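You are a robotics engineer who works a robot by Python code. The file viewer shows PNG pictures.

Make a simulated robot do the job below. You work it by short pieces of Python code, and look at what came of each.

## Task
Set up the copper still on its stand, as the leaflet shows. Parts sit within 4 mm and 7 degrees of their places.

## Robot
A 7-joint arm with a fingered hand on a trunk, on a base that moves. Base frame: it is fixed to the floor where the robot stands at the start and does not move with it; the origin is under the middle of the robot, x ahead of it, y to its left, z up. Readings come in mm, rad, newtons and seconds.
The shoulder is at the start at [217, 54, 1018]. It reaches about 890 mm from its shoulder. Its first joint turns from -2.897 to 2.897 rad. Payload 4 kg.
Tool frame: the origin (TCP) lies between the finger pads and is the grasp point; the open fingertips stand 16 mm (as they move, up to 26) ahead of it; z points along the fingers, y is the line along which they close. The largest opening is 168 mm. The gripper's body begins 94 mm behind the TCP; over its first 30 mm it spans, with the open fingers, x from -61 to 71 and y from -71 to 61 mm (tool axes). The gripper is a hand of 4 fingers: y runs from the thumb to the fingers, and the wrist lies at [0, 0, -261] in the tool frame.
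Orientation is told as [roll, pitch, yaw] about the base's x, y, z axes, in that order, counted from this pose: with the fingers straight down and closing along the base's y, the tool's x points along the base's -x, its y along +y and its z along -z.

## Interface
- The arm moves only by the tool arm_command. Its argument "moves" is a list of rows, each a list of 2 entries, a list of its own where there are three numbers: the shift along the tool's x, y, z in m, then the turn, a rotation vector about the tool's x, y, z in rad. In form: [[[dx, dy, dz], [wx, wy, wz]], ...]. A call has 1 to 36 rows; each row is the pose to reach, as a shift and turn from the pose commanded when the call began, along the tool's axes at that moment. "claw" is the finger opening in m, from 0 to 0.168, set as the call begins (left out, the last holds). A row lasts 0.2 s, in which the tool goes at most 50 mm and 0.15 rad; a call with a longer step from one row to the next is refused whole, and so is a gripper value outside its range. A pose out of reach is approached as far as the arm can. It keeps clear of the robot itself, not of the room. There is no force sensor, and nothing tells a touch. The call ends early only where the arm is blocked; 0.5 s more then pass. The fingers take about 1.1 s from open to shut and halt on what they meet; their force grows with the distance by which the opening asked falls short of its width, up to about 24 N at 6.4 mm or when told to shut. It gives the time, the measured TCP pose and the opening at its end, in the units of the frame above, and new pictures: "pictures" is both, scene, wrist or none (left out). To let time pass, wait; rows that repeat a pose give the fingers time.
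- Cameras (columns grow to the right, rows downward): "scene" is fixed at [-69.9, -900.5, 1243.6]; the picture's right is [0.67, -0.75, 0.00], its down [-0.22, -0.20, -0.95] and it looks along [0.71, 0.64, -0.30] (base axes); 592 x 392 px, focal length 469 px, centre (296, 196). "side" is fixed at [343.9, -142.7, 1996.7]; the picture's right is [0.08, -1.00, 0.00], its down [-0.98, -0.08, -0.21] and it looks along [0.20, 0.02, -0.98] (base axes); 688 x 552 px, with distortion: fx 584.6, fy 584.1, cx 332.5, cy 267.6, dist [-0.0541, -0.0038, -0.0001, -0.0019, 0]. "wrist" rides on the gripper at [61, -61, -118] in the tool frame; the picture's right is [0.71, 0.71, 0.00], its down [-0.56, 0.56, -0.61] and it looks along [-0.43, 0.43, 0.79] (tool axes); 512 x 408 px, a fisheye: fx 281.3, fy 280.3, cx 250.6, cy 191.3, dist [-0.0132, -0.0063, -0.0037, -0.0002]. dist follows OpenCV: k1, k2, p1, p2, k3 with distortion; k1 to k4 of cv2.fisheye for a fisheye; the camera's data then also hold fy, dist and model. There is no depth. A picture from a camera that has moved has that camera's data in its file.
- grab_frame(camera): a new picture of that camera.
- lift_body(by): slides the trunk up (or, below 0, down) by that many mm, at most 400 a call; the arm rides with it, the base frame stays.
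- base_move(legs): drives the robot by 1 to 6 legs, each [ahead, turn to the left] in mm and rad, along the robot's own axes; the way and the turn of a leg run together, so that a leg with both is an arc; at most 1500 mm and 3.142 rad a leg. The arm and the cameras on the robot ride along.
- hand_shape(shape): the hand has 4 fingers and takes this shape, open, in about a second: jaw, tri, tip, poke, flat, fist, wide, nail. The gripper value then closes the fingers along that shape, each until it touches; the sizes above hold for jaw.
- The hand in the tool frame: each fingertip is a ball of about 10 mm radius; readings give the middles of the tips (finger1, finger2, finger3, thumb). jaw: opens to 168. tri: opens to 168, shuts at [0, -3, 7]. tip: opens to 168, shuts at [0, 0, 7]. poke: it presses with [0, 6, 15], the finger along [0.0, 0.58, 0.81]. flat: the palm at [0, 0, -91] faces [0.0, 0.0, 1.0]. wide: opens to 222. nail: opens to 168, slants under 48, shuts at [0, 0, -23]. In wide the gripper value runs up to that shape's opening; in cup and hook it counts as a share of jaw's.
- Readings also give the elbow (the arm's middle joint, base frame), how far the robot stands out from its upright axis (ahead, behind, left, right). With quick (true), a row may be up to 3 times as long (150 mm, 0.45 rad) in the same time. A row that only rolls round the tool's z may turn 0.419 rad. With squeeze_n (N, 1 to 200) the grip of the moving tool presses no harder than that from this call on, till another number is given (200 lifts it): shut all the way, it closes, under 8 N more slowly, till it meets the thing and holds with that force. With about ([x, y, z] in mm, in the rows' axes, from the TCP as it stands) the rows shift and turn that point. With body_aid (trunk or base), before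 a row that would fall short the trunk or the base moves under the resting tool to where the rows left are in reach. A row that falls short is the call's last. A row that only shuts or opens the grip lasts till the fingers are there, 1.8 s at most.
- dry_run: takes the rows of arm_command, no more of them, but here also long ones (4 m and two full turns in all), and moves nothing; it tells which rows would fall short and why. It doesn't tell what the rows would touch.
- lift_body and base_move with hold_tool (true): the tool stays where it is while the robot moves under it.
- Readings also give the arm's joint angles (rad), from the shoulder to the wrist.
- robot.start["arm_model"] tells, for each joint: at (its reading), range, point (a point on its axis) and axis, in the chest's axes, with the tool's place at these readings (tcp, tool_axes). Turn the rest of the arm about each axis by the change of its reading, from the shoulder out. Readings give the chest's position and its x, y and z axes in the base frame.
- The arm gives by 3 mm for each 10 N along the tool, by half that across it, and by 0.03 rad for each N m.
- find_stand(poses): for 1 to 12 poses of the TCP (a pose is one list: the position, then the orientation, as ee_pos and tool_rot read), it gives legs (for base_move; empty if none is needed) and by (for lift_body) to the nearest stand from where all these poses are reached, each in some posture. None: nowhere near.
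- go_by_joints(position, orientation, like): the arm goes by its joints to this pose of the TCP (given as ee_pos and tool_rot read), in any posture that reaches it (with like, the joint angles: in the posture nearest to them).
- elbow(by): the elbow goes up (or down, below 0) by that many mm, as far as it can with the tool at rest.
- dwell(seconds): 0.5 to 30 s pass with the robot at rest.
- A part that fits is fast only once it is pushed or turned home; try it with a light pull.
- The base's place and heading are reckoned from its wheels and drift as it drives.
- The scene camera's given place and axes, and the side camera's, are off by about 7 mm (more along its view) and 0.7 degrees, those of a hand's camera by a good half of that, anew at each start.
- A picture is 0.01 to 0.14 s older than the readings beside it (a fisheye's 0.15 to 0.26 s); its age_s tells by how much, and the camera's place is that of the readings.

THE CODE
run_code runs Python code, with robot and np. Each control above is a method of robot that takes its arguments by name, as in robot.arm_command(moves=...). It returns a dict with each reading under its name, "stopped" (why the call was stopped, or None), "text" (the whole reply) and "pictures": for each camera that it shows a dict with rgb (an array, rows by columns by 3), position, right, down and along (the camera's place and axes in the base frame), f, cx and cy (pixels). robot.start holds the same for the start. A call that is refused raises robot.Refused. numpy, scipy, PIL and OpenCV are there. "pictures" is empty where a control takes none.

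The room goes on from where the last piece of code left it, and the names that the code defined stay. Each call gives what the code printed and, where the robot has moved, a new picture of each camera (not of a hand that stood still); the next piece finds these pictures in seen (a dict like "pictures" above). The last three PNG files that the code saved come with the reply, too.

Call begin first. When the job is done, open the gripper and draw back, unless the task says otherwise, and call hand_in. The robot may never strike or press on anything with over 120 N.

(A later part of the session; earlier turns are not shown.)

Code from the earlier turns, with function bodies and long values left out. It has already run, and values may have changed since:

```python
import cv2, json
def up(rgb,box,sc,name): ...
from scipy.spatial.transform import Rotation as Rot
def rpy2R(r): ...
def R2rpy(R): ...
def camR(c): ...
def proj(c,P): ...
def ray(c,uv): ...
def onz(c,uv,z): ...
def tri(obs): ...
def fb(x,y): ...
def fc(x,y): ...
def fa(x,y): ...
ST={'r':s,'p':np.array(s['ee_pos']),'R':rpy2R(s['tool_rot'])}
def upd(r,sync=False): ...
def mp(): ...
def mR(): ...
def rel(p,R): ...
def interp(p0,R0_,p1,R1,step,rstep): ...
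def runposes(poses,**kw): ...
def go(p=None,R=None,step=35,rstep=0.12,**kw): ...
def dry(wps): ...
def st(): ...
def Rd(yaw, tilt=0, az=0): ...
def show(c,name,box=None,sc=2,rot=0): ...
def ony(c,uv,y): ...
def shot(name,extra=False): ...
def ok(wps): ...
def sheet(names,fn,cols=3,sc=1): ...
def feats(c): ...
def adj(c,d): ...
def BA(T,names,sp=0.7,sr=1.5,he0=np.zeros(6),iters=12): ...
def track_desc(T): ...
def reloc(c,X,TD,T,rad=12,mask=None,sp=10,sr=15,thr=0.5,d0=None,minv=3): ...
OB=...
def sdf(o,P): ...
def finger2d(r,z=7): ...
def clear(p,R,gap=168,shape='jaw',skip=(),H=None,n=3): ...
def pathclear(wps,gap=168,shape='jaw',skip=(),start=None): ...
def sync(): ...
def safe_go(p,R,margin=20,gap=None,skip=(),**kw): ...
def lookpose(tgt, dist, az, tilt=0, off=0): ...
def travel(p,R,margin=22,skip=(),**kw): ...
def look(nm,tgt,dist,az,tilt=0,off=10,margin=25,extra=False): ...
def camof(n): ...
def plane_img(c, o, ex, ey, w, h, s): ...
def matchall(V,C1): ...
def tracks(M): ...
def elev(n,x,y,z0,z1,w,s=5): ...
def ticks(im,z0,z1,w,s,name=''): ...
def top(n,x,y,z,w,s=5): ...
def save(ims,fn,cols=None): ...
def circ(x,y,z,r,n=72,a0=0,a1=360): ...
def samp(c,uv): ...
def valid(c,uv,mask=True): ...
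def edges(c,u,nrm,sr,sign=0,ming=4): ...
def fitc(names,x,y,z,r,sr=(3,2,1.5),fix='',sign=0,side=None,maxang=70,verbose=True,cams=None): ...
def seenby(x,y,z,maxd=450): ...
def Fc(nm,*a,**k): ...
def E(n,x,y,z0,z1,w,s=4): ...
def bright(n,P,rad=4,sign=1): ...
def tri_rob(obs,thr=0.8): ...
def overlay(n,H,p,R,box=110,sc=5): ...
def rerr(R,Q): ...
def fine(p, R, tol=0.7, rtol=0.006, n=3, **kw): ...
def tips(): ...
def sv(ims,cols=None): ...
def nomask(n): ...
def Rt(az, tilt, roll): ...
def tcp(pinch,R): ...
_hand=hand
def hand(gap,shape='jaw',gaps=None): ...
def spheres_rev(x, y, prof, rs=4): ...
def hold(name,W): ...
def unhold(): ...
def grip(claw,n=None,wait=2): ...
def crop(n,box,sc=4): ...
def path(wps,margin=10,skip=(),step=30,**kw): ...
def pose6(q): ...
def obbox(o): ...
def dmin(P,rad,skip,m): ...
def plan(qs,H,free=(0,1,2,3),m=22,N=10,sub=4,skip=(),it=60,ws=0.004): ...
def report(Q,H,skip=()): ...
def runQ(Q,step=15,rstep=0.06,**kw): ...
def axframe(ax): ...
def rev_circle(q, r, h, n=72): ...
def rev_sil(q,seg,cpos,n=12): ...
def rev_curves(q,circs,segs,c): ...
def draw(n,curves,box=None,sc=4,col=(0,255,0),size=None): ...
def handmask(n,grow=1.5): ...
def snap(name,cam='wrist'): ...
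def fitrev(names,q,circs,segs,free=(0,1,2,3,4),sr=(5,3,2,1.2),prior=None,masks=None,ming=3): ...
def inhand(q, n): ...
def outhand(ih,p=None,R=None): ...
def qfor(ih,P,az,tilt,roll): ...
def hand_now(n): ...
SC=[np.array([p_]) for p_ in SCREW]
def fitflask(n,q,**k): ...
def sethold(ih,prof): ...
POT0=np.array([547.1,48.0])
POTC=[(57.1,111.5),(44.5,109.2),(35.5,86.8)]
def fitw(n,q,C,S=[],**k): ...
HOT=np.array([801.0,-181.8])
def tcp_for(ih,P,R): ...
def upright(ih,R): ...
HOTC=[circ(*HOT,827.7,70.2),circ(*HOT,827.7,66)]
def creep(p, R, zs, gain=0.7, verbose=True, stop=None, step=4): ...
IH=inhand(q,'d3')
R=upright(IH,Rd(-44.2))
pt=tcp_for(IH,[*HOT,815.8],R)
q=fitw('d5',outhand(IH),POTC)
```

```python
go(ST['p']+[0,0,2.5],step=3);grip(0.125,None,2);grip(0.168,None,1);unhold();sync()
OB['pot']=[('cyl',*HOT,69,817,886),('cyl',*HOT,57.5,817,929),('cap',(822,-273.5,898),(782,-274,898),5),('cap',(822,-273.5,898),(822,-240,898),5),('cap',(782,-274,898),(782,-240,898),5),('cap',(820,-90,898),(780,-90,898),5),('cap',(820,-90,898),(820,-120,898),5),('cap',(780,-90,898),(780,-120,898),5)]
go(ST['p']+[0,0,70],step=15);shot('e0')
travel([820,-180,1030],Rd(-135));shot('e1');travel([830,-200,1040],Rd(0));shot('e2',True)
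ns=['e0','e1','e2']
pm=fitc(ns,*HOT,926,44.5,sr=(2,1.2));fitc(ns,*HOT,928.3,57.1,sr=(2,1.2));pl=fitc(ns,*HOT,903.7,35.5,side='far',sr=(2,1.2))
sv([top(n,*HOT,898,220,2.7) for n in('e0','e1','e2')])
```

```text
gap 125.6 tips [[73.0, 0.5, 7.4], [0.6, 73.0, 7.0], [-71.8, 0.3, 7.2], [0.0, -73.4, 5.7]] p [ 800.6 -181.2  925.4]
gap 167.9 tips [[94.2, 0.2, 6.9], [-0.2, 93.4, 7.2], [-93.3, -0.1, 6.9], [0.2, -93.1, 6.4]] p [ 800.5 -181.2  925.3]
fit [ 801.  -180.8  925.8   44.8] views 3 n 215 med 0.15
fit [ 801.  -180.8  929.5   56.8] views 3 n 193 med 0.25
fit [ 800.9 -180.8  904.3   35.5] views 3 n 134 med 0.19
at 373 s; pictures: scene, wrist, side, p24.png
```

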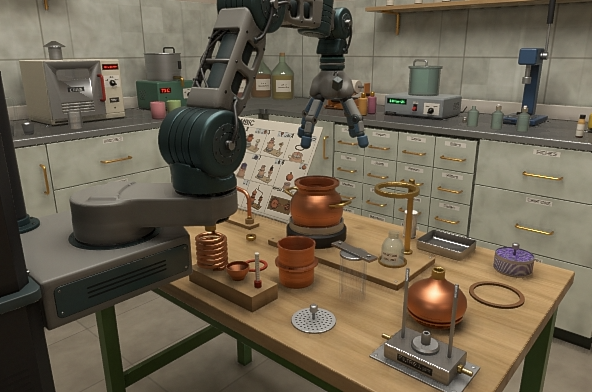

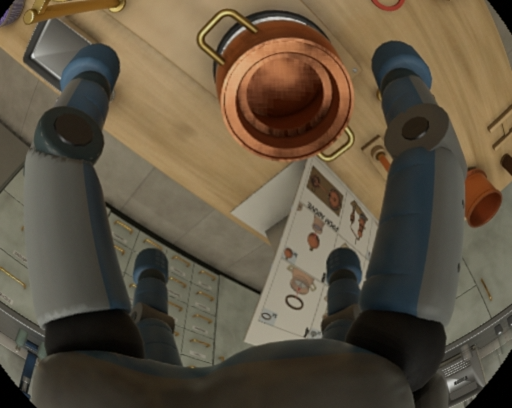

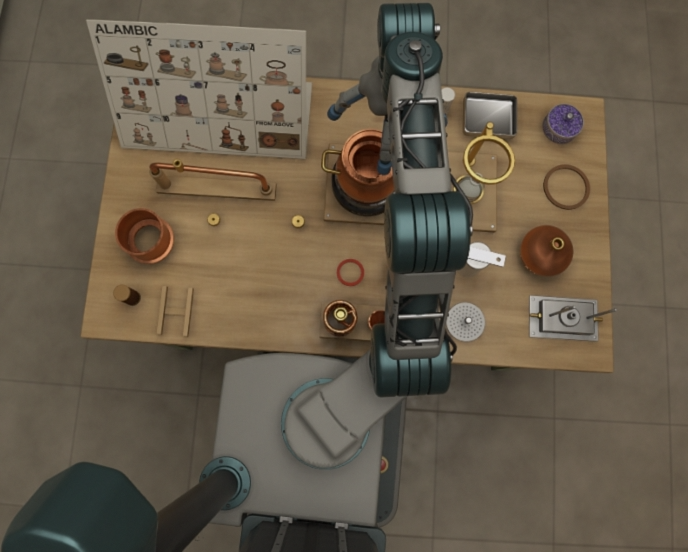

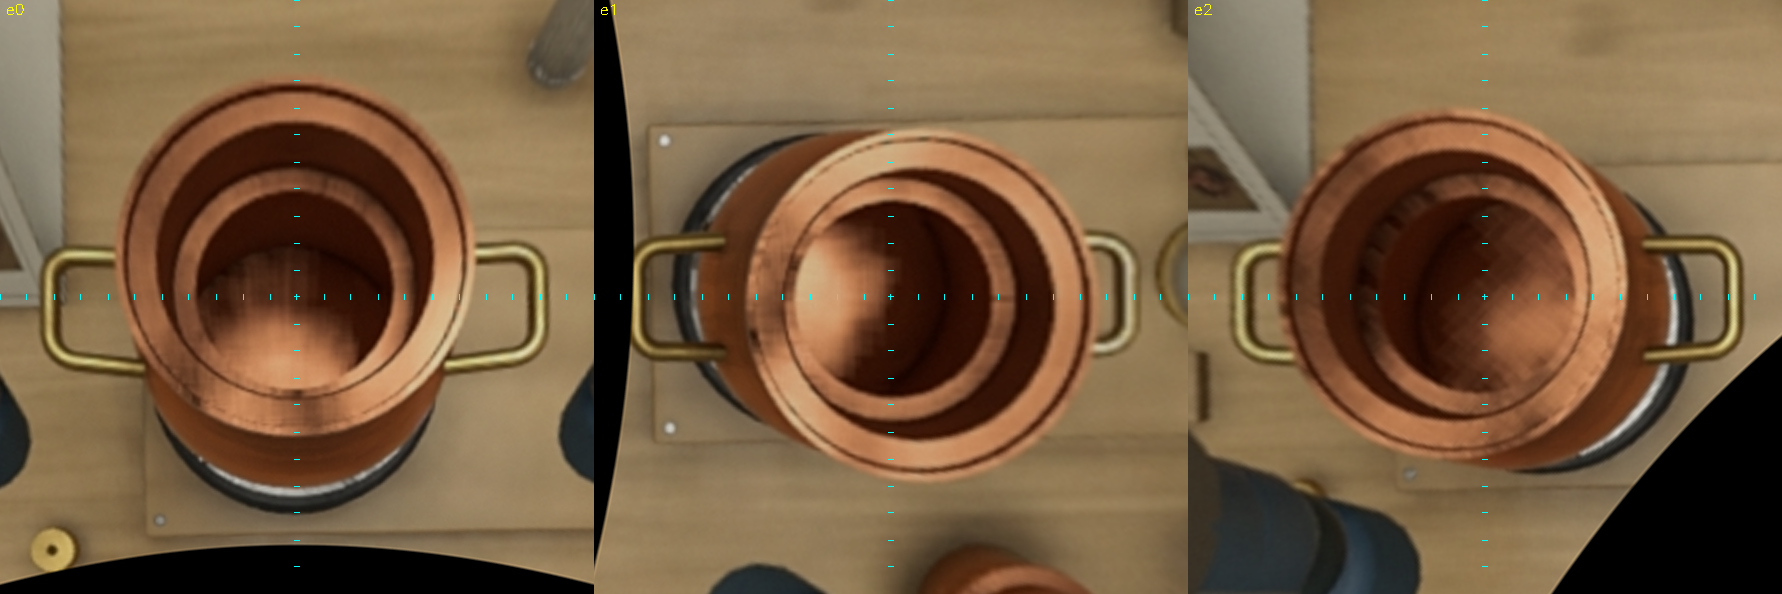

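```python
POTP=np.array([801.0,-180.8])
FU0=np.array([492.0,-228.6])
for yaw in(-135,135,45): print(yaw,clear([*FU0,824],Rd(yaw),66,n=4))
R=Rd(-135)
travel([560,-230,1030],R);go(claw=0.068)
path([([*FU0,960],R),([*FU0,865],R)],margin=8,step=20);print(fine([*FU0,865],R));shot('f0');st()
mk=handmask('f0',-1);cm={'f0':dict(camof('f0'),mask=mk)}
p1=fitc(None,*FU0,822.4,22,fix='z',cams=cm,sr=(2,1.2));p2=fitc(None,*FU0,822.4,24,fix='z',cams=cm,sr=(1.5,1.2))
sv([top('f0',*FU0,822.4,80,7)])
```

```text
-135 [(8.0, 'funnel', 'f2t'), (12.0, 'block', 'f1t'), (12.1, 'coil', 'f4'), (16.7, 'chest', 'f4')]
135 [(8.0, 'funnel', 'f1t'), (12.0, 'block', 'f1t'), (12.1, 'coil', 'f3'), (16.7, 'chest', 'f3')]
45 [(8.0, 'funnel', 'f3t'), (12.0, 'block', 'f1t'), (12.1, 'coil', 'f2'), (16.7, 'chest', 'f2')]
clear (13.3, 'coil', 'f4n', [492.0, -229.0, 877.0])
(array([0.7, 0. , 0.2]), array([-9.2,  0.7, -3.2]))
t 384.2 p [491.0, -228.5, 864.9] rot [-0.006, 0.007, -2.353] gap 67.6 cmd-meas [ 1.  -0.1  0.1] q [1.794, -2.077, 0.148, 2.463, -0.009, 0.527, 1.047] base [232.6, -136.0, -0.023] trunk [-584.0, 6.0] elbow [321.1, -273.2, 1355.3]
fit [ 491.6 -228.7  822.4   22.3] views 1 n 62 med 0.13
fit [ 491.7 -229.   822.4   24.1] views 1 n 61 med 0.16
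at 384 s; pictures: scene, wrist, side, p25.png
```

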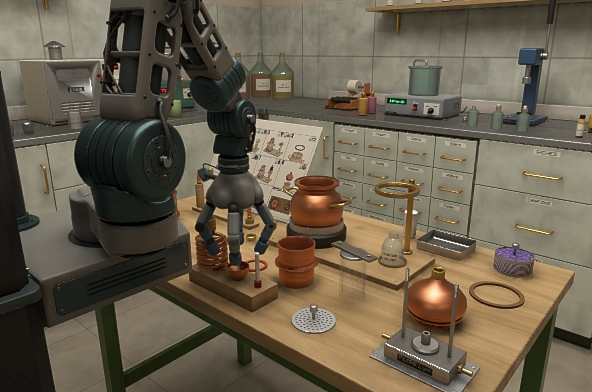

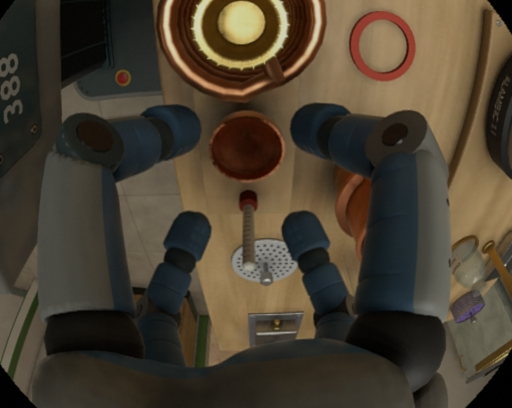

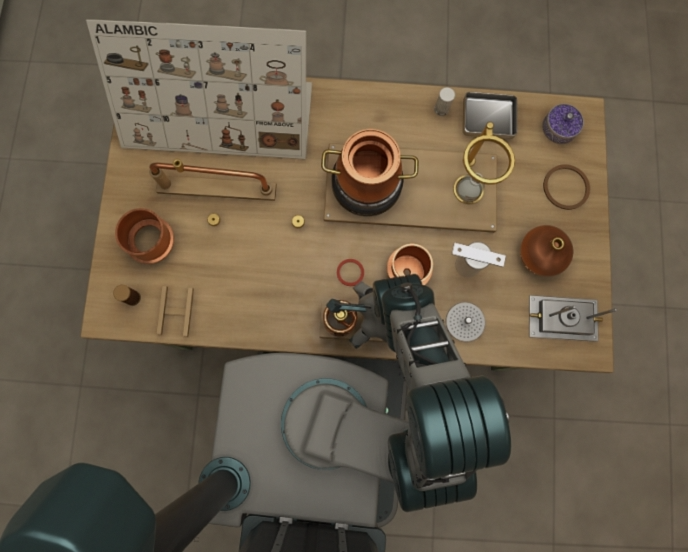

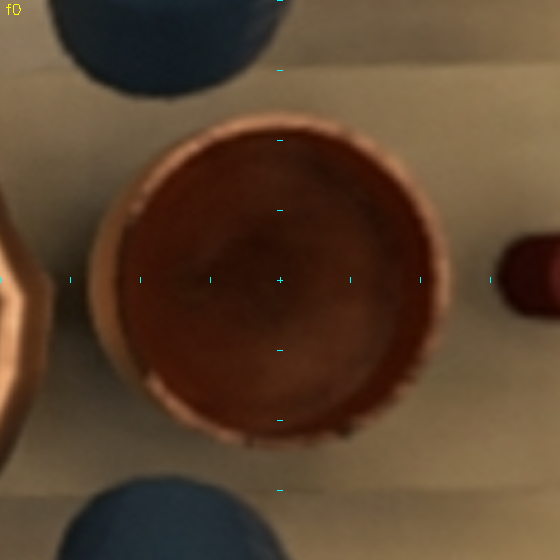

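```python
FU0=np.array([491.8,-228.8])
creep([*FU0,0],R,[850,838,830,824.5],step=8)
grip(0.054,4,2);grip(0.0,5,1);shot('f1')
hold('funnel',spheres_rev(*FU0,[(24,818),(18,805),(12,795),(5,780),(4,770),(4,762)]))
go(ST['p']+[0,0,10],step=4);print(tips());go(ST['p']+[0,0,40],step=8);shot('f2',True);print(tips());st()
sv([crop('f1',(150,80,350,280),2.8),crop('f2',(150,80,350,280),2.8),E('f2_scene',*FU0,780,900,100,5)])
```

```text
z 850.0 lag 1.2 exy [-0.2 -0.2] rot [-2.1  2.1  3.2] tipz [6.3 7.1 7.8 6.9] gap 67.6
z 838.0 lag 0.6 exy [-1.5 -1.8] rot [-2.1  2.1  3.2] tipz [6.3 7.1 7.8 6.9] gap 67.6
z 830.0 lag 0.5 exy [1.  1.8] rot [-2.1  2.1  3.2] tipz [6.3 7.1 7.8 6.9] gap 67.6
z 824.5 lag -0.9 exy [-2.  -0.3] rot [-1.4 -0.   3.2] tipz [6.3 7.1 7.8 6.9] gap 67.6
gap 52.9 tips [[36.1, -0.2, 6.2], [0.0, 35.9, 7.2], [-36.3, -0.3, 7.0], [0.8, -35.9, 7.2]] p [ 490.1 -229.2  823.4]
gap 40.0 tips [[32.1, -0.2, 7.4], [0.6, 32.4, 6.7], [-30.0, -0.1, 7.2], [0.2, -29.8, 6.8]] p [ 490.1 -229.3  823.6]
[[ 30.7  -0.1   6.7]
 [  0.4  31.    6.8]
 [-30.2   0.4   6. ]
 [  0.2 -29.8   6.8]]
[[ 30.7  -0.1   6.7]
 [  0.4  31.    6.8]
 [-30.2   0.4   6. ]
 [  0.2 -29.8   6.8]]
t 392.3 p [492.6, -229.5, 874.2] rot [0.0, -0.003, -2.353] gap 39.8 cmd-meas [0.4 0.8 0.3] q [1.785, -2.084, 0.113, 2.452, 0.003, 0.578, 1.054] base [232.6, -136.0, -0.023] trunk [-584.0, 6.0] elbow [314.6, -279.9, 1351.4]
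at 392 s; pictures: scene, wrist, side, p26.png
```

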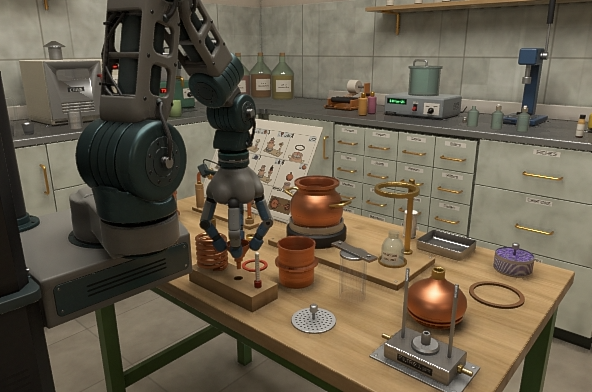

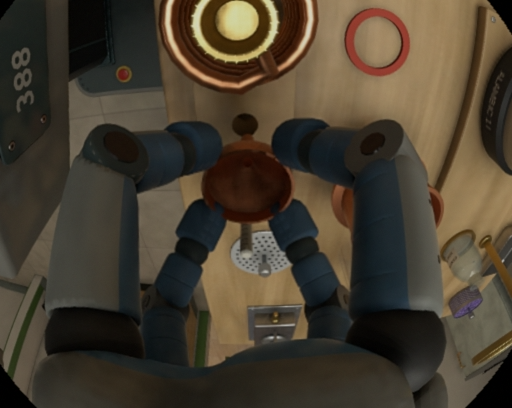

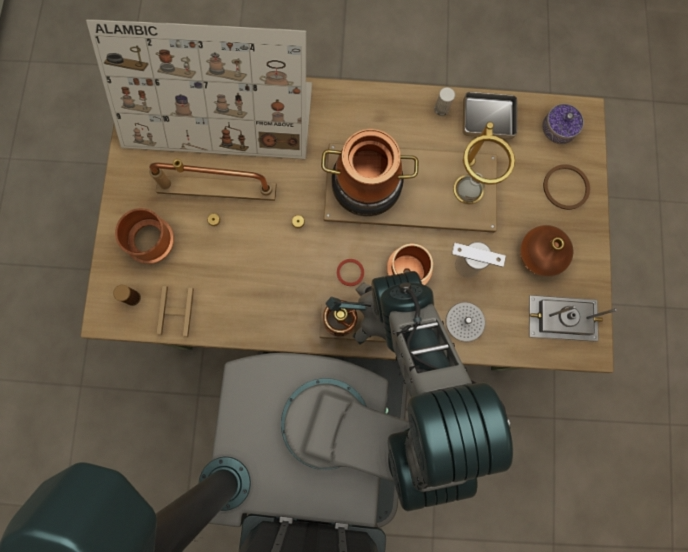

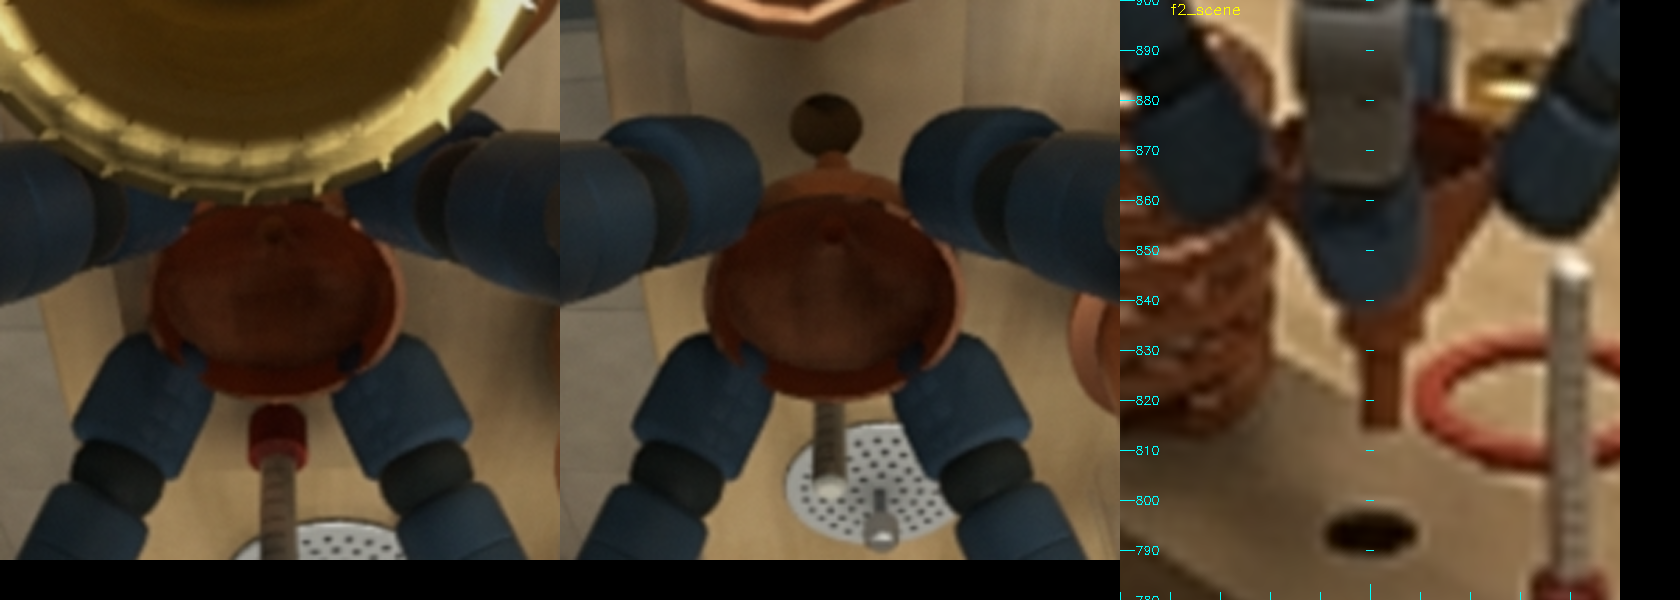

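```python
path([([495,-229,960],R),([560,-300,1020],R),([480,-520,1090],R),([330,-610,1100],Rd(-170))],margin=8)
print(fine(ST['p'],ST['R'],n=1));shot('f3',True);st()
FUC=[(24,57.5),(22.2,57.5)]
p=mp();q=fitw('f3',[p[0],p[1],p[2]-59,0,0],FUC,prior=[5,5,5,3,3])
sv([E('f3_scene',p[0],p[1],1020,1120,80,9),crop('f3',(180,110,320,250),5)])
```

```text
clear (17.6, 'coil', 'f4n', [493.0, -229.0, 885.0])
(array([0.8, 0.7, 1.6]), array([ 0.9, -4.9, -1.1]))
t 400.1 p [329.4, -610.9, 1098.3] rot [0.001, -0.009, -2.964] gap 40.9 cmd-meas [0.6 0.9 1.7] q [2.108, -0.942, 0.131, 1.55, 0.058, 1.461, 0.148] base [232.6, -136.0, -0.023] trunk [-584.0, 6.0] elbow [229.7, -342.7, 1355.9]
pose [ 329.6 -614.1 1039.1    0.7    2.5] n 77 med 0.30
at 400 s; pictures: scene, wrist, side, p27.png
```

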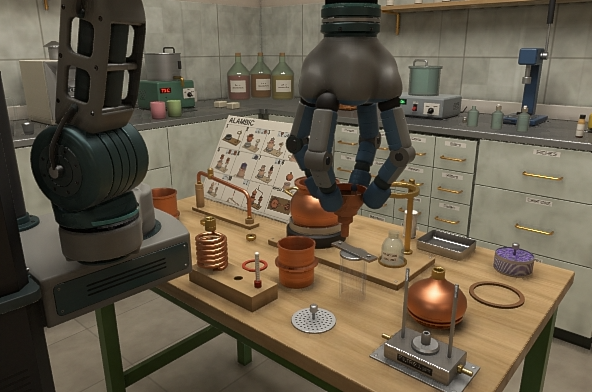

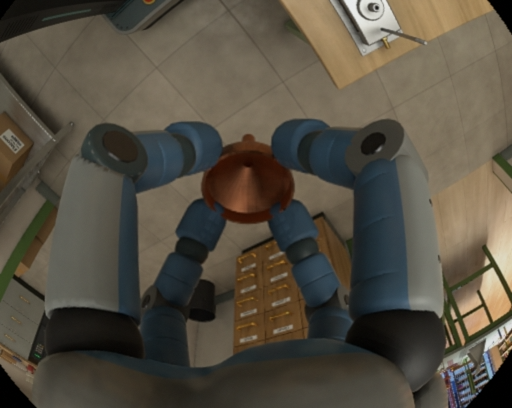

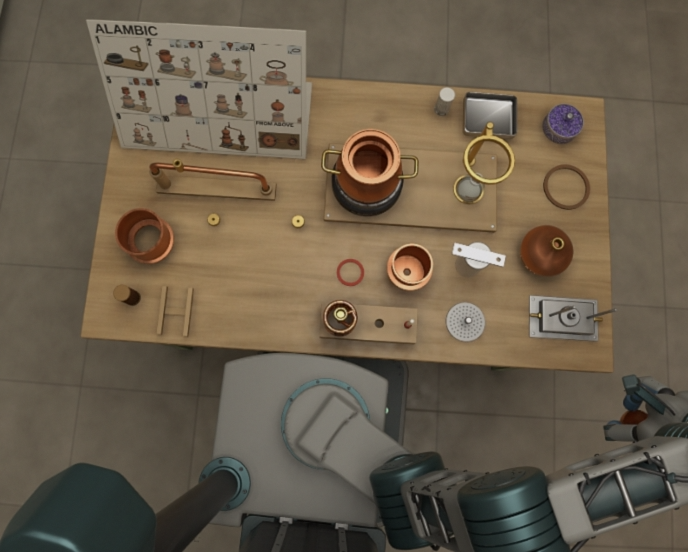

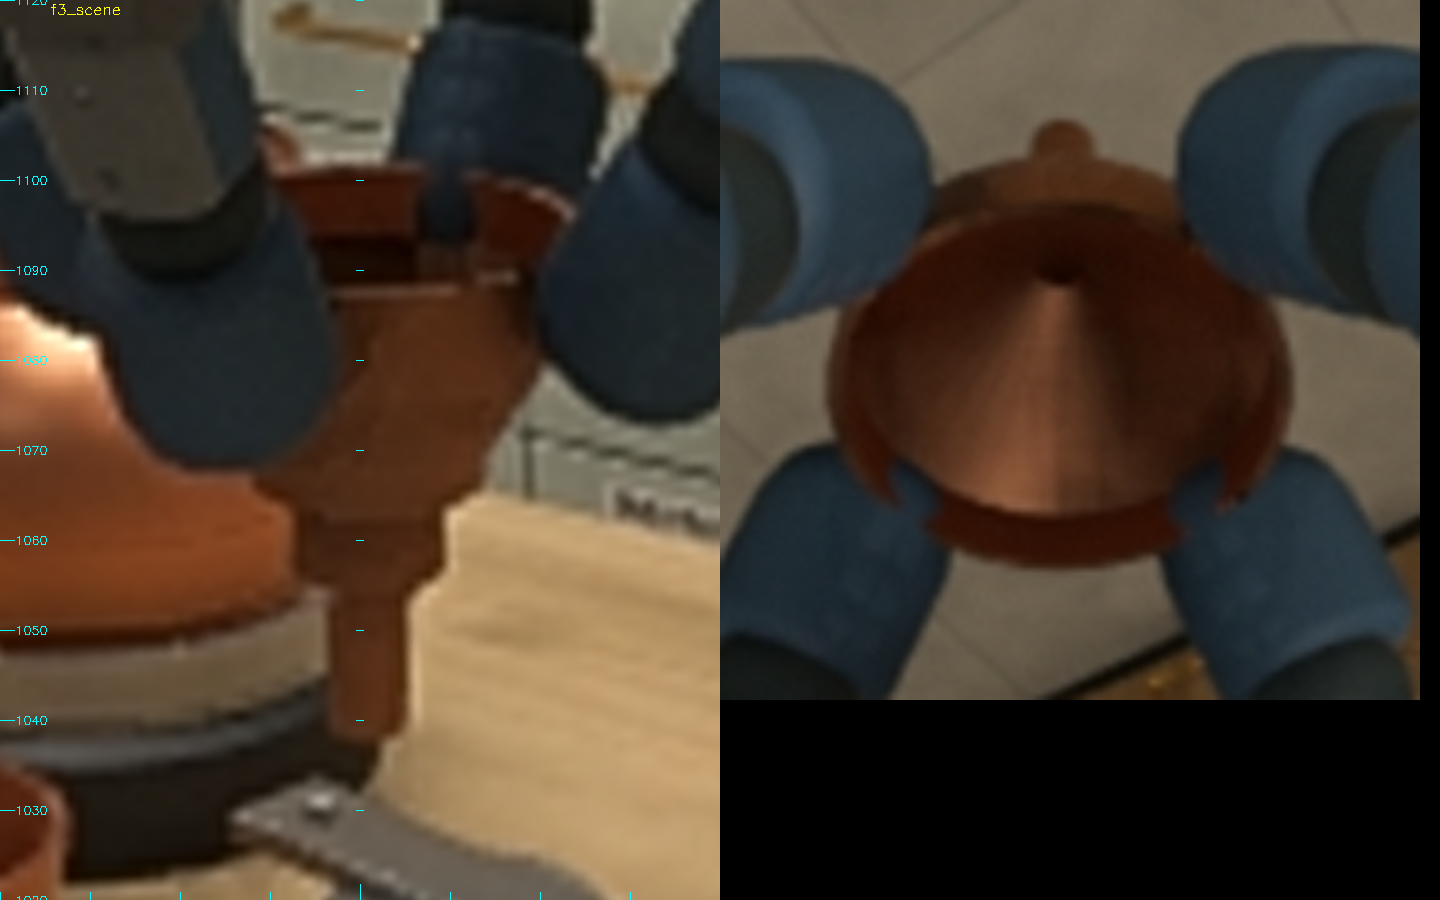

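```python
FUP=[(4.2,4),(4.2,11),(4.2,16),(8.5,22),(8.5,26),(13,32),(17,38),(21,45),(24,53)]
FUS=[((4.2,2),(4.2,16)),((8.5,20),(8.5,26)),((13.5,30),(23,47))]
q=fitrev(['f3','f3_scene'],[329.8,-612,1039,0,1],FUC,FUS,masks={m:handmask(m,-1) for m in('f3','f3_scene')},sr=(3,2,1.2),prior=[5,5,5,3,3])
IH=inhand(q,'f3');print(IH);sethold(IH,FUP)
sv([draw(n,rev_curves(q,FUC,FUS,camof(n)),sc=None) for n in('f3','f3_scene')])
path([([480,-540,1090],Rd(-135)),([640,-570,1020],Rd(-100))])
DOME=np.array([675.3,-575.5]);FLP=np.array([803.0,-407.4])
Ht=_hand(44,'tip')
def Hwith(H,pinch_h,tilt,roll,prof=FUP):
    R=Rt(0,tilt,roll);W=spheres_rev(0,0,prof);W[:,2]-=pinch_h;W[:,:3]=W[:,:3]@R+[0,0,7]
    return np.vstack([H[0],W]),H[1]+['held']*len(W)
for tilt in(46,50,53):
  for az in(-50,-40,-30):
    print(tilt,az,[clear(*pose6([*FLP,z,az,tilt,0]),H=Ht,n=2) for z in(872.3,888,904)])
for az in(-90,-70,-50,-30,0,30):
    print('dome',az,clear(*pose6([*DOME,883,az,50,0]),H=_hand(66,'tip'),n=3),clear(*pose6([*DOME,920,az,50,0]),H=_hand(66,'tip'),n=2))
```

```text
pose [ 330.3 -611.6 1037.8    0.    -0.1] n 213 med 0.31
(array([ 1.3,  0.8, 60.4]), array([-0.,  0., -1.]))
clear (82.6, 'appar', 'held', [576.0, -558.0, 1048.0])
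46 -50 [[(9.1, 'ring', 'f3'), (11.6, 'board', 'f1t')], [(15.4, 'ring', 'f2'), (21.4, 'post', 'f2n')], [(7.9, 'ring', 'f2'), (21.4, 'post', 'f2n')]]
46 -40 [[(9.1, 'ring', 'f3'), (11.6, 'board', 'f1t')], [(15.5, 'ring', 'f2'), (26.5, 'post', 'f3')], [(8.0, 'ring', 'f2'), (28.0, 'post', 'f2n')]]
46 -30 [[(9.1, 'ring', 'f3'), (11.6, 'board', 'f1t')], [(15.7, 'ring', 'f2'), (19.5, 'post', 'f3')], [(8.1, 'ring', 'f2'), (31.4, 'post', 'f3')]]
50 -50 [[(4.8, 'board', 'f1t'), (6.4, 'ring', 'f3')], [(18.8, 'ring', 'f2'), (20.5, 'board', 'f1t')], [(9.9, 'ring', 'f2'), (21.4, 'post', 'f2n')]]
50 -40 [[(4.8, 'board', 'f1t'), (6.3, 'ring', 'f3')], [(19.0, 'ring', 'f2'), (20.5, 'board', 'f1t')], [(10.0, 'ring', 'f2'), (28.1, 'post', 'f2n')]]
50 -30 [[(4.8, 'board', 'f1t'), (6.3, 'ring', 'f3')], [(19.1, 'ring', 'f2'), (20.5, 'board', 'f1t')], [(10.1, 'ring', 'f2'), (33.6, 'post', 'f2t')]]
53 -50 [[(0.0, 'board', 'f1t'), (4.5, 'ring', 'f3')], [(15.7, 'board', 'f1t'), (19.9, 'ring', 'f3')], [(11.4, 'ring', 'f2'), (21.5, 'post', 'f2n')]]
53 -40 [[(0.0, 'board', 'f1t'), (4.5, 'ring', 'f3')], [(15.7, 'board', 'f1t'), (19.9, 'ring', 'f3')], [(11.5, 'ring', 'f2'), (28.1, 'post', 'f2n')]]
53 -30 [[(0.0, 'board', 'f1t'), (4.5, 'ring', 'f3')], [(15.7, 'board', 'f1t'), (20.0, 'ring', 'f3')], [(11.6, 'ring', 'f2'), (31.7, 'board', 'f1t')]]
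dome -90 [(22.7, 'glass', 'f1'), (27.3, 'dome', 'f2t'), (29.0, 'table', 'f1t')] [(24.7, 'glass', 'f1'), (37.0, 'dome', 'f1t')]
dome -70 [(-1.0, 'glass', 'f1'), (27.3, 'dome', 'f2t'), (29.0, 'table', 'f1t')] [(4.2, 'glass', 'f1'), (37.0, 'dome', 'f1t')]
dome -50 [(18.2, 'glass', 'f1'), (27.3, 'dome', 'f2t'), (29.0, 'table', 'f1t')] [(21.6, 'glass', 'f1'), (37.0, 'dome', 'f1t')]
dome -30 [(10.4, 'appar', 'cam'), (27.3, 'dome', 'f2t'), (29.0, 'table', 'f1t')] [(31.1, 'appar', 'cam'), (37.0, 'dome', 'f1t')]
dome 0 [(-5.9, 'appar', 'f1n'), (27.3, 'dome', 'f2t'), (29.0, 'table', 'f1t')] [(17.2, 'appar', 'f1t'), (37.0, 'dome', 'f1t')]
dome 30 [(7.5, 'appar', 'f1n'), (27.3, 'dome', 'f4t'), (29.0, 'table', 'f1t')] [(24.1, 'appar', 'f1t'), (37.0, 'dome', 'f1t')]
at 404 s; pictures: scene, wrist, side, p28.png
```

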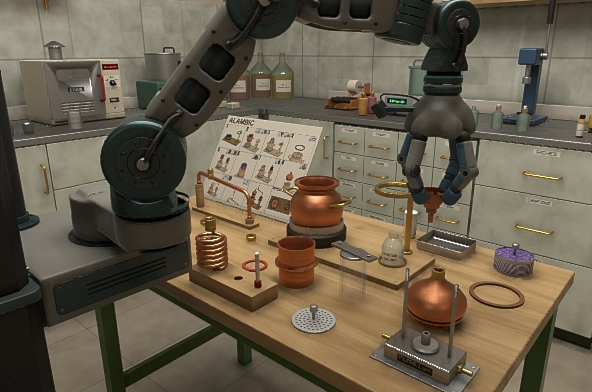

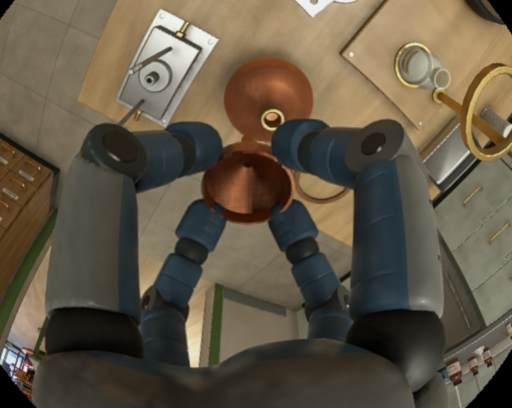

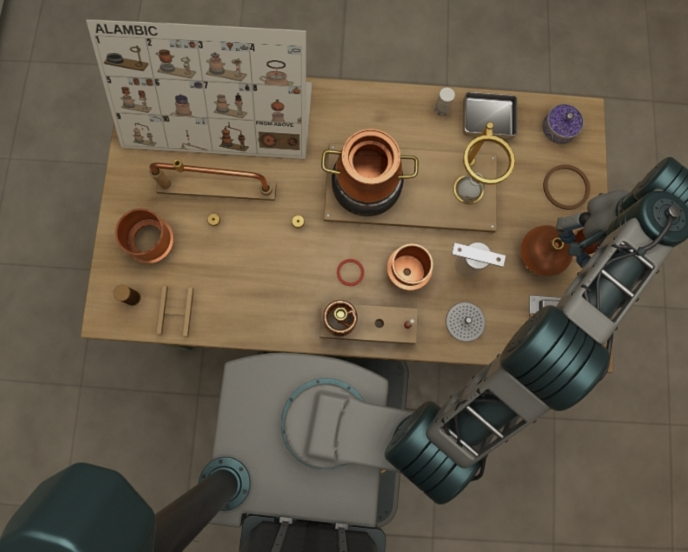

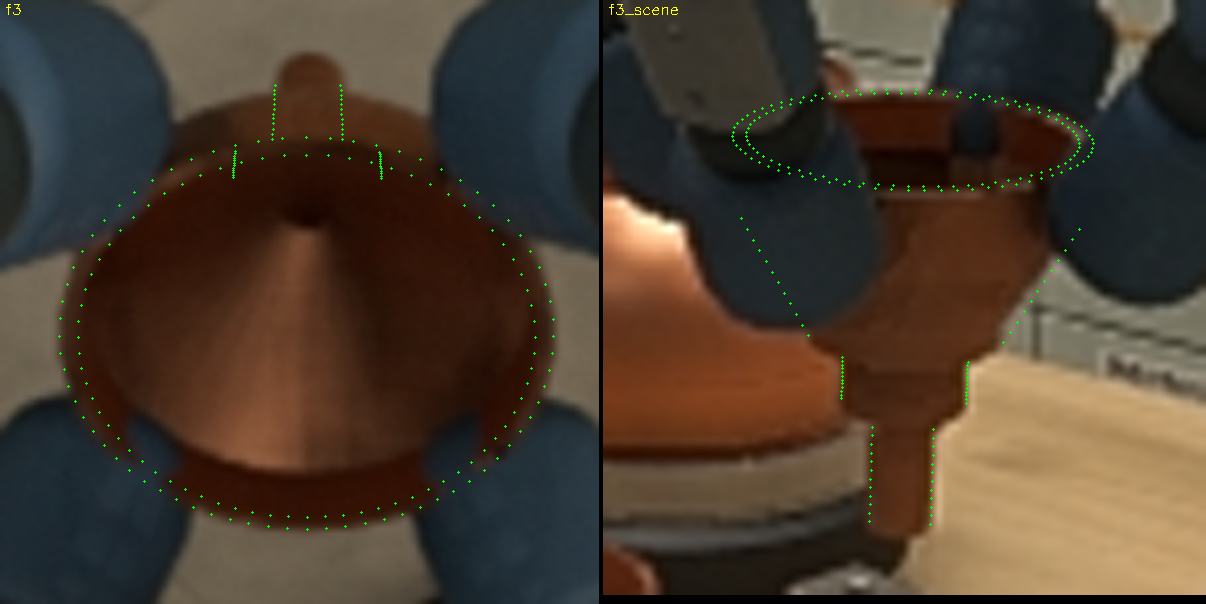

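```python
R=upright(IH,Rd(-90));pt=tcp_for(IH,[*DOME,832],R);print(pt)
path([(pt+[0,0,70],R)],margin=10,step=15);print(fine(pt+[0,0,70],R));shot('f4')
mk=handmask('f4',-1);cv2.circle(mk,(248,180),50,0,-1)
pd=fitc(None,*DOME,860,11.9,fix='zr',cams={'f4':dict(camof('f4'),mask=mk)},sr=(3,1.5,1.2))
q=fitw('f4',outhand(IH),FUC,FUS[:1],prior=[1,1,1,1,1]);print(outhand(IH))
creep(pt,R,pt[2]+np.array([55,45,38,32]));shot('f5',True)
q=fitw('f5',outhand(IH),FUC,FUS[:1],prior=[1,1,1,1,1]);print(outhand(IH))
DC=[circ(*DOME,860,11.9,36),circ(*DOME,860,9,36)]
sv([draw('f4',DC,box=[200,80,300,180],sc=6),draw('f5',DC,box=[200,80,300,180],sc=6),E('f5_scene',*DOME,835,915,80,7.5)])
```

```text
[ 674.3 -576.2  892.5]
clear (42.0, 'dome', 'held', [674.0, -576.0, 962.0])
(array([-0.9,  1.3,  2.5]), array([-1. ,  0.1, -3.8]))
fit [ 675.3 -575.2  860.    11.9] views 1 n 72 med 0.19
pose [ 676.3 -576.8  901.5   -0.2    0.8] n 91 med 0.23
[ 676.1 -576.7  899.4   -0.    -0.1]
z 947.5 lag -1.8 exy [ 1.1 -0.2] rot [ 1.  -0.1  3.8] tipz [6.2 6.8 5.8 6.6] gap 41.4
z 937.5 lag -1.9 exy [-1.2  1.4] rot [1.  0.9 3.8] tipz [7.  6.8 7.5 6.6] gap 40.5
z 930.5 lag -0.8 exy [-0.6  1.1] rot [ 1.  -0.1  3.8] tipz [7.  6.8 7.5 6.6] gap 40.5
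z 924.5 lag -1.2 exy [ 1.7 -0.5] rot [1.  0.9 3.8] tipz [7.  6.8 7.5 6.6] gap 41.5
pose [ 676.2 -575.3  863.6    0.1   -0.1] n 97 med 0.32
[ 677.1 -575.8  862.9   -0.    -0.1]
at 412 s; pictures: scene, wrist, side, p29.png
```

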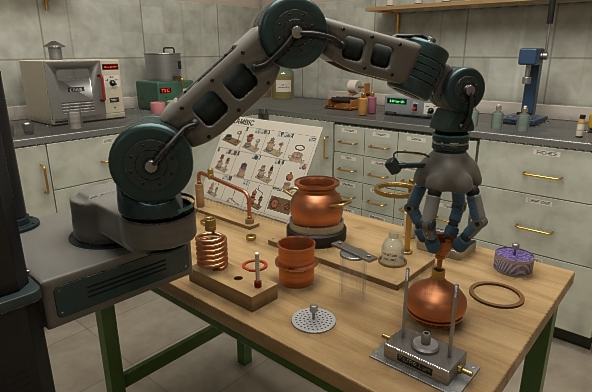

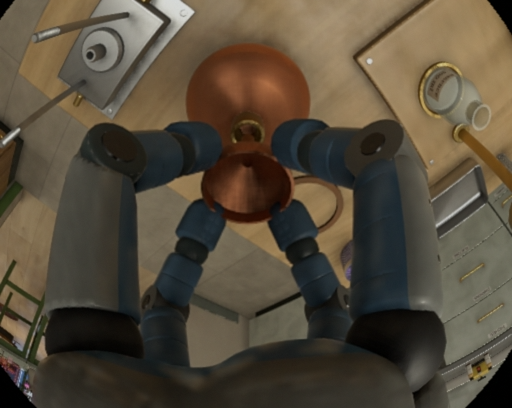

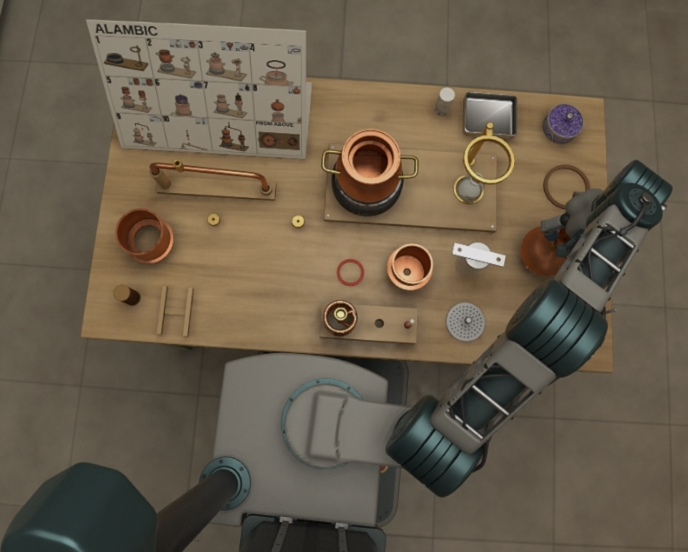

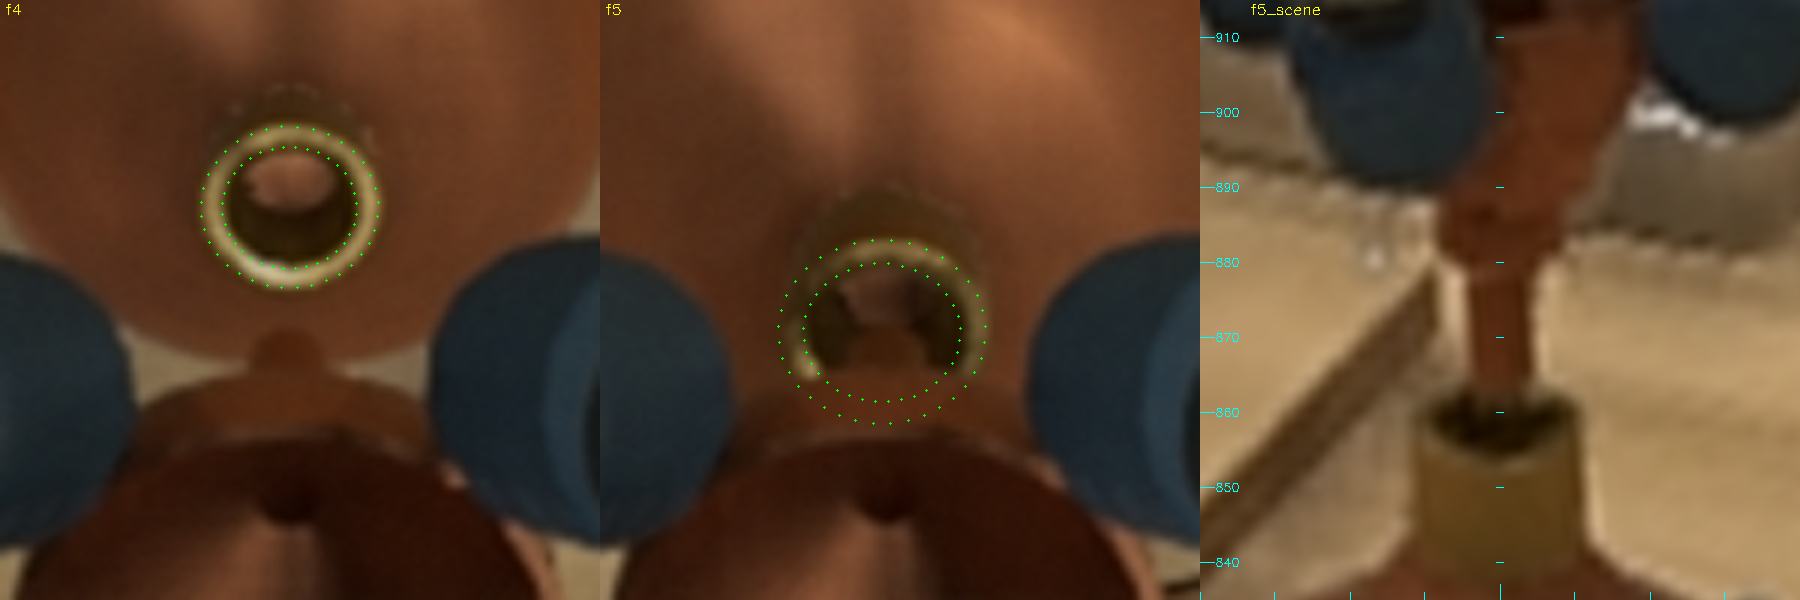

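```python
sync()
creep(pt,R,pt[2]+np.array([25,20,16,13,11]),gain=0.5)
shot('f6',True);q=fitw('f6',outhand(IH),FUC,[],prior=[1,1,2,1,1]);print(outhand(IH))
creep(pt,R,pt[2]+np.array([9,7,5]),gain=0.4,stop=2.5)
shot('f7',True);q=fitw('f7',outhand(IH),FUC,[],prior=[1,1,2,1,1]);print(outhand(IH))
sv([E('f6_scene',*DOME,835,915,80,7),E('f7_scene',*DOME,835,915,80,7),crop('f7',(180,100,320,240),4)])
```

```text
z 917.5 lag -0.4 exy [1.9 1.7] rot [ 1.  -0.1  3.8] tipz [7.  6.8 6.6 6.6] gap 40.1
z 912.5 lag -0.5 exy [-1.  -1.2] rot [1.  0.9 3.8] tipz [7.  6.8 6.6 6.6] gap 40.1
z 908.5 lag -1.9 exy [0.7 0.9] rot [ 1.  -0.1  3.8] tipz [7.  6.8 6.6 6.6] gap 40.1
z 905.5 lag -1.5 exy [-1.1 -1.8] rot [ 1.  -0.1  3.8] tipz [7.  6.8 6.6 6.6] gap 40.2
z 903.5 lag -1.8 exy [0.4 0.7] rot [ 1.  -0.1  3.8] tipz [7.  6.8 6.6 6.6] gap 40.2
pose [ 674.6 -574.7  842.5    0.    -0.2] n 81 med 0.23
[ 674.9 -574.8  841.6   -0.    -0.1]
z 901.5 lag 0.1 exy [-0.4  0.4] rot [ 1.  -0.1  3.8] tipz [7.  6.8 6.6 6.6] gap 40.9
z 899.5 lag 1.8 exy [0.5 0.2] rot [ 1.  -0.1  3.8] tipz [7.  6.8 6.6 6.6] gap 41.4
z 897.5 lag 3.6 exy [0.7 0. ] rot [-1.  -2.1  3.8] tipz [7.  6.8 6.6 6.6] gap 41.4
pose [ 675.6 -575.7  841.8   -0.2   -0.3] n 87 med 0.20
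[ 676.1 -575.5  840.6   -0.1    0.1]
at 419 s; pictures: scene, wrist, side, p30.png
```

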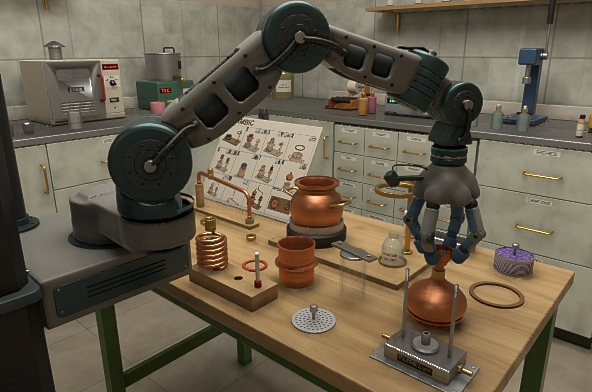

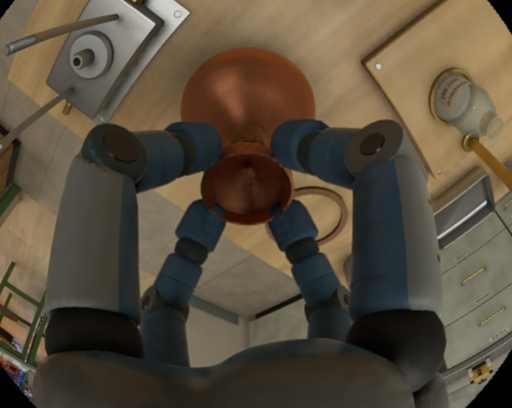

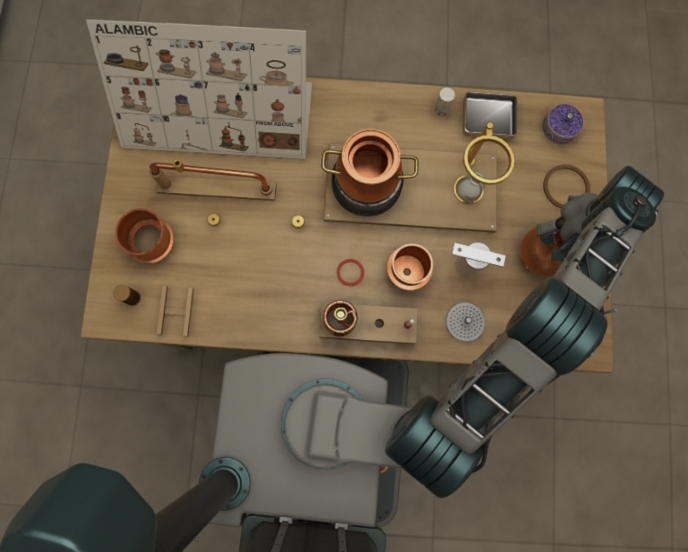

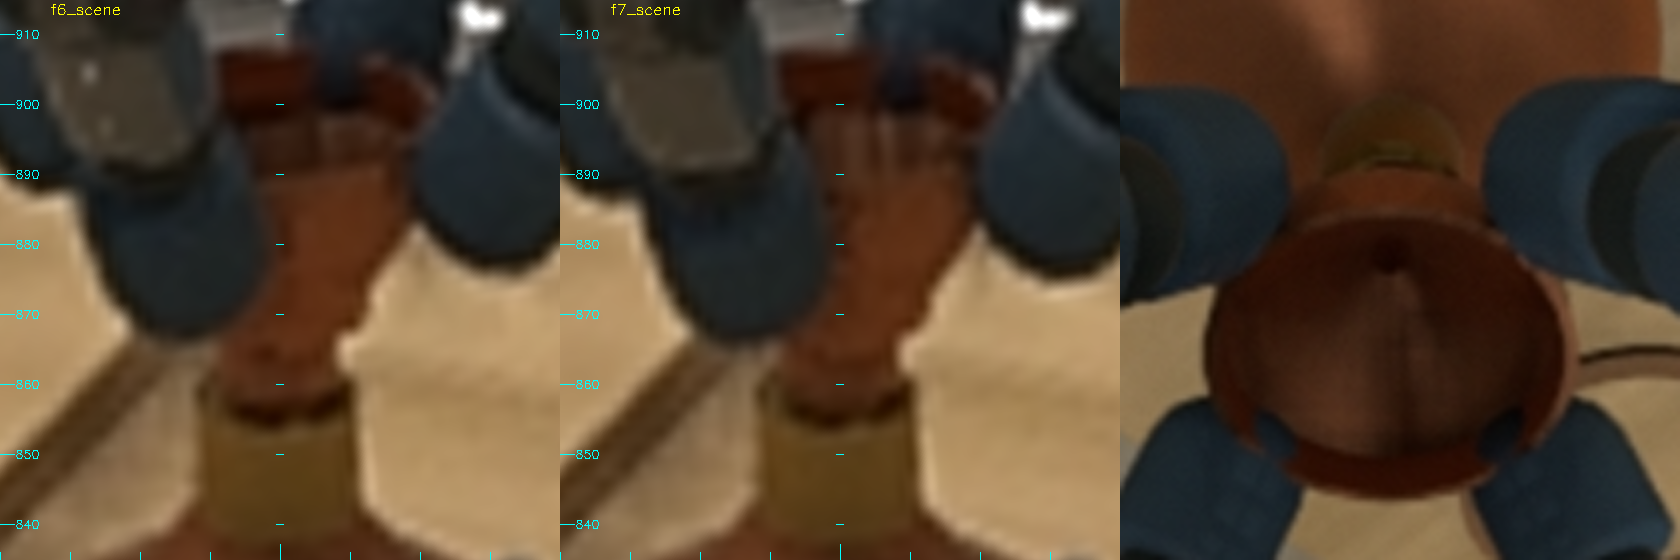

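```python
go(ST['p']+[0,0,3.3],step=2);print(mp())
grip(0.050,None,3);shot('f8',True);grip(0.070,None,2);unhold();sync()
go(ST['p']+[0,0,35],step=8);shot('f9',True)
q=fitrev(['f9','f9_scene'],[*DOME,842,0,0],FUC,FUS[2:],masks={m:handmask(m,-1) for m in('f9','f9_scene')},sr=(3,2,1.2),prior=[3,3,5,5,5])
sv([E('f8_scene',*DOME,835,915,80,7),E('f9_scene',*DOME,835,915,80,7),draw('f9',rev_curves(q,FUC,FUS[2:],camof('f9')),sc=None)])
```

```text
[ 675.  -576.2  901.6]
gap 49.6 tips [[33.4, 0.6, 7.4], [-0.1, 32.9, 6.2], [-33.8, -0.2, 6.8], [-0.2, -35.3, 7.6]] p [ 674.4 -576.4  900.9]
gap 67.6 tips [[44.6, -0.1, 7.4], [-0.2, 43.6, 7.1], [-43.9, -0.3, 7.2], [-0.5, -43.7, 7.5]] p [ 674.4 -576.4  900.8]
pose [ 673.4 -574.2  841.7    2.3   -2.1] n 252 med 0.28
at 425 s; pictures: scene, wrist, side, p31.png
```

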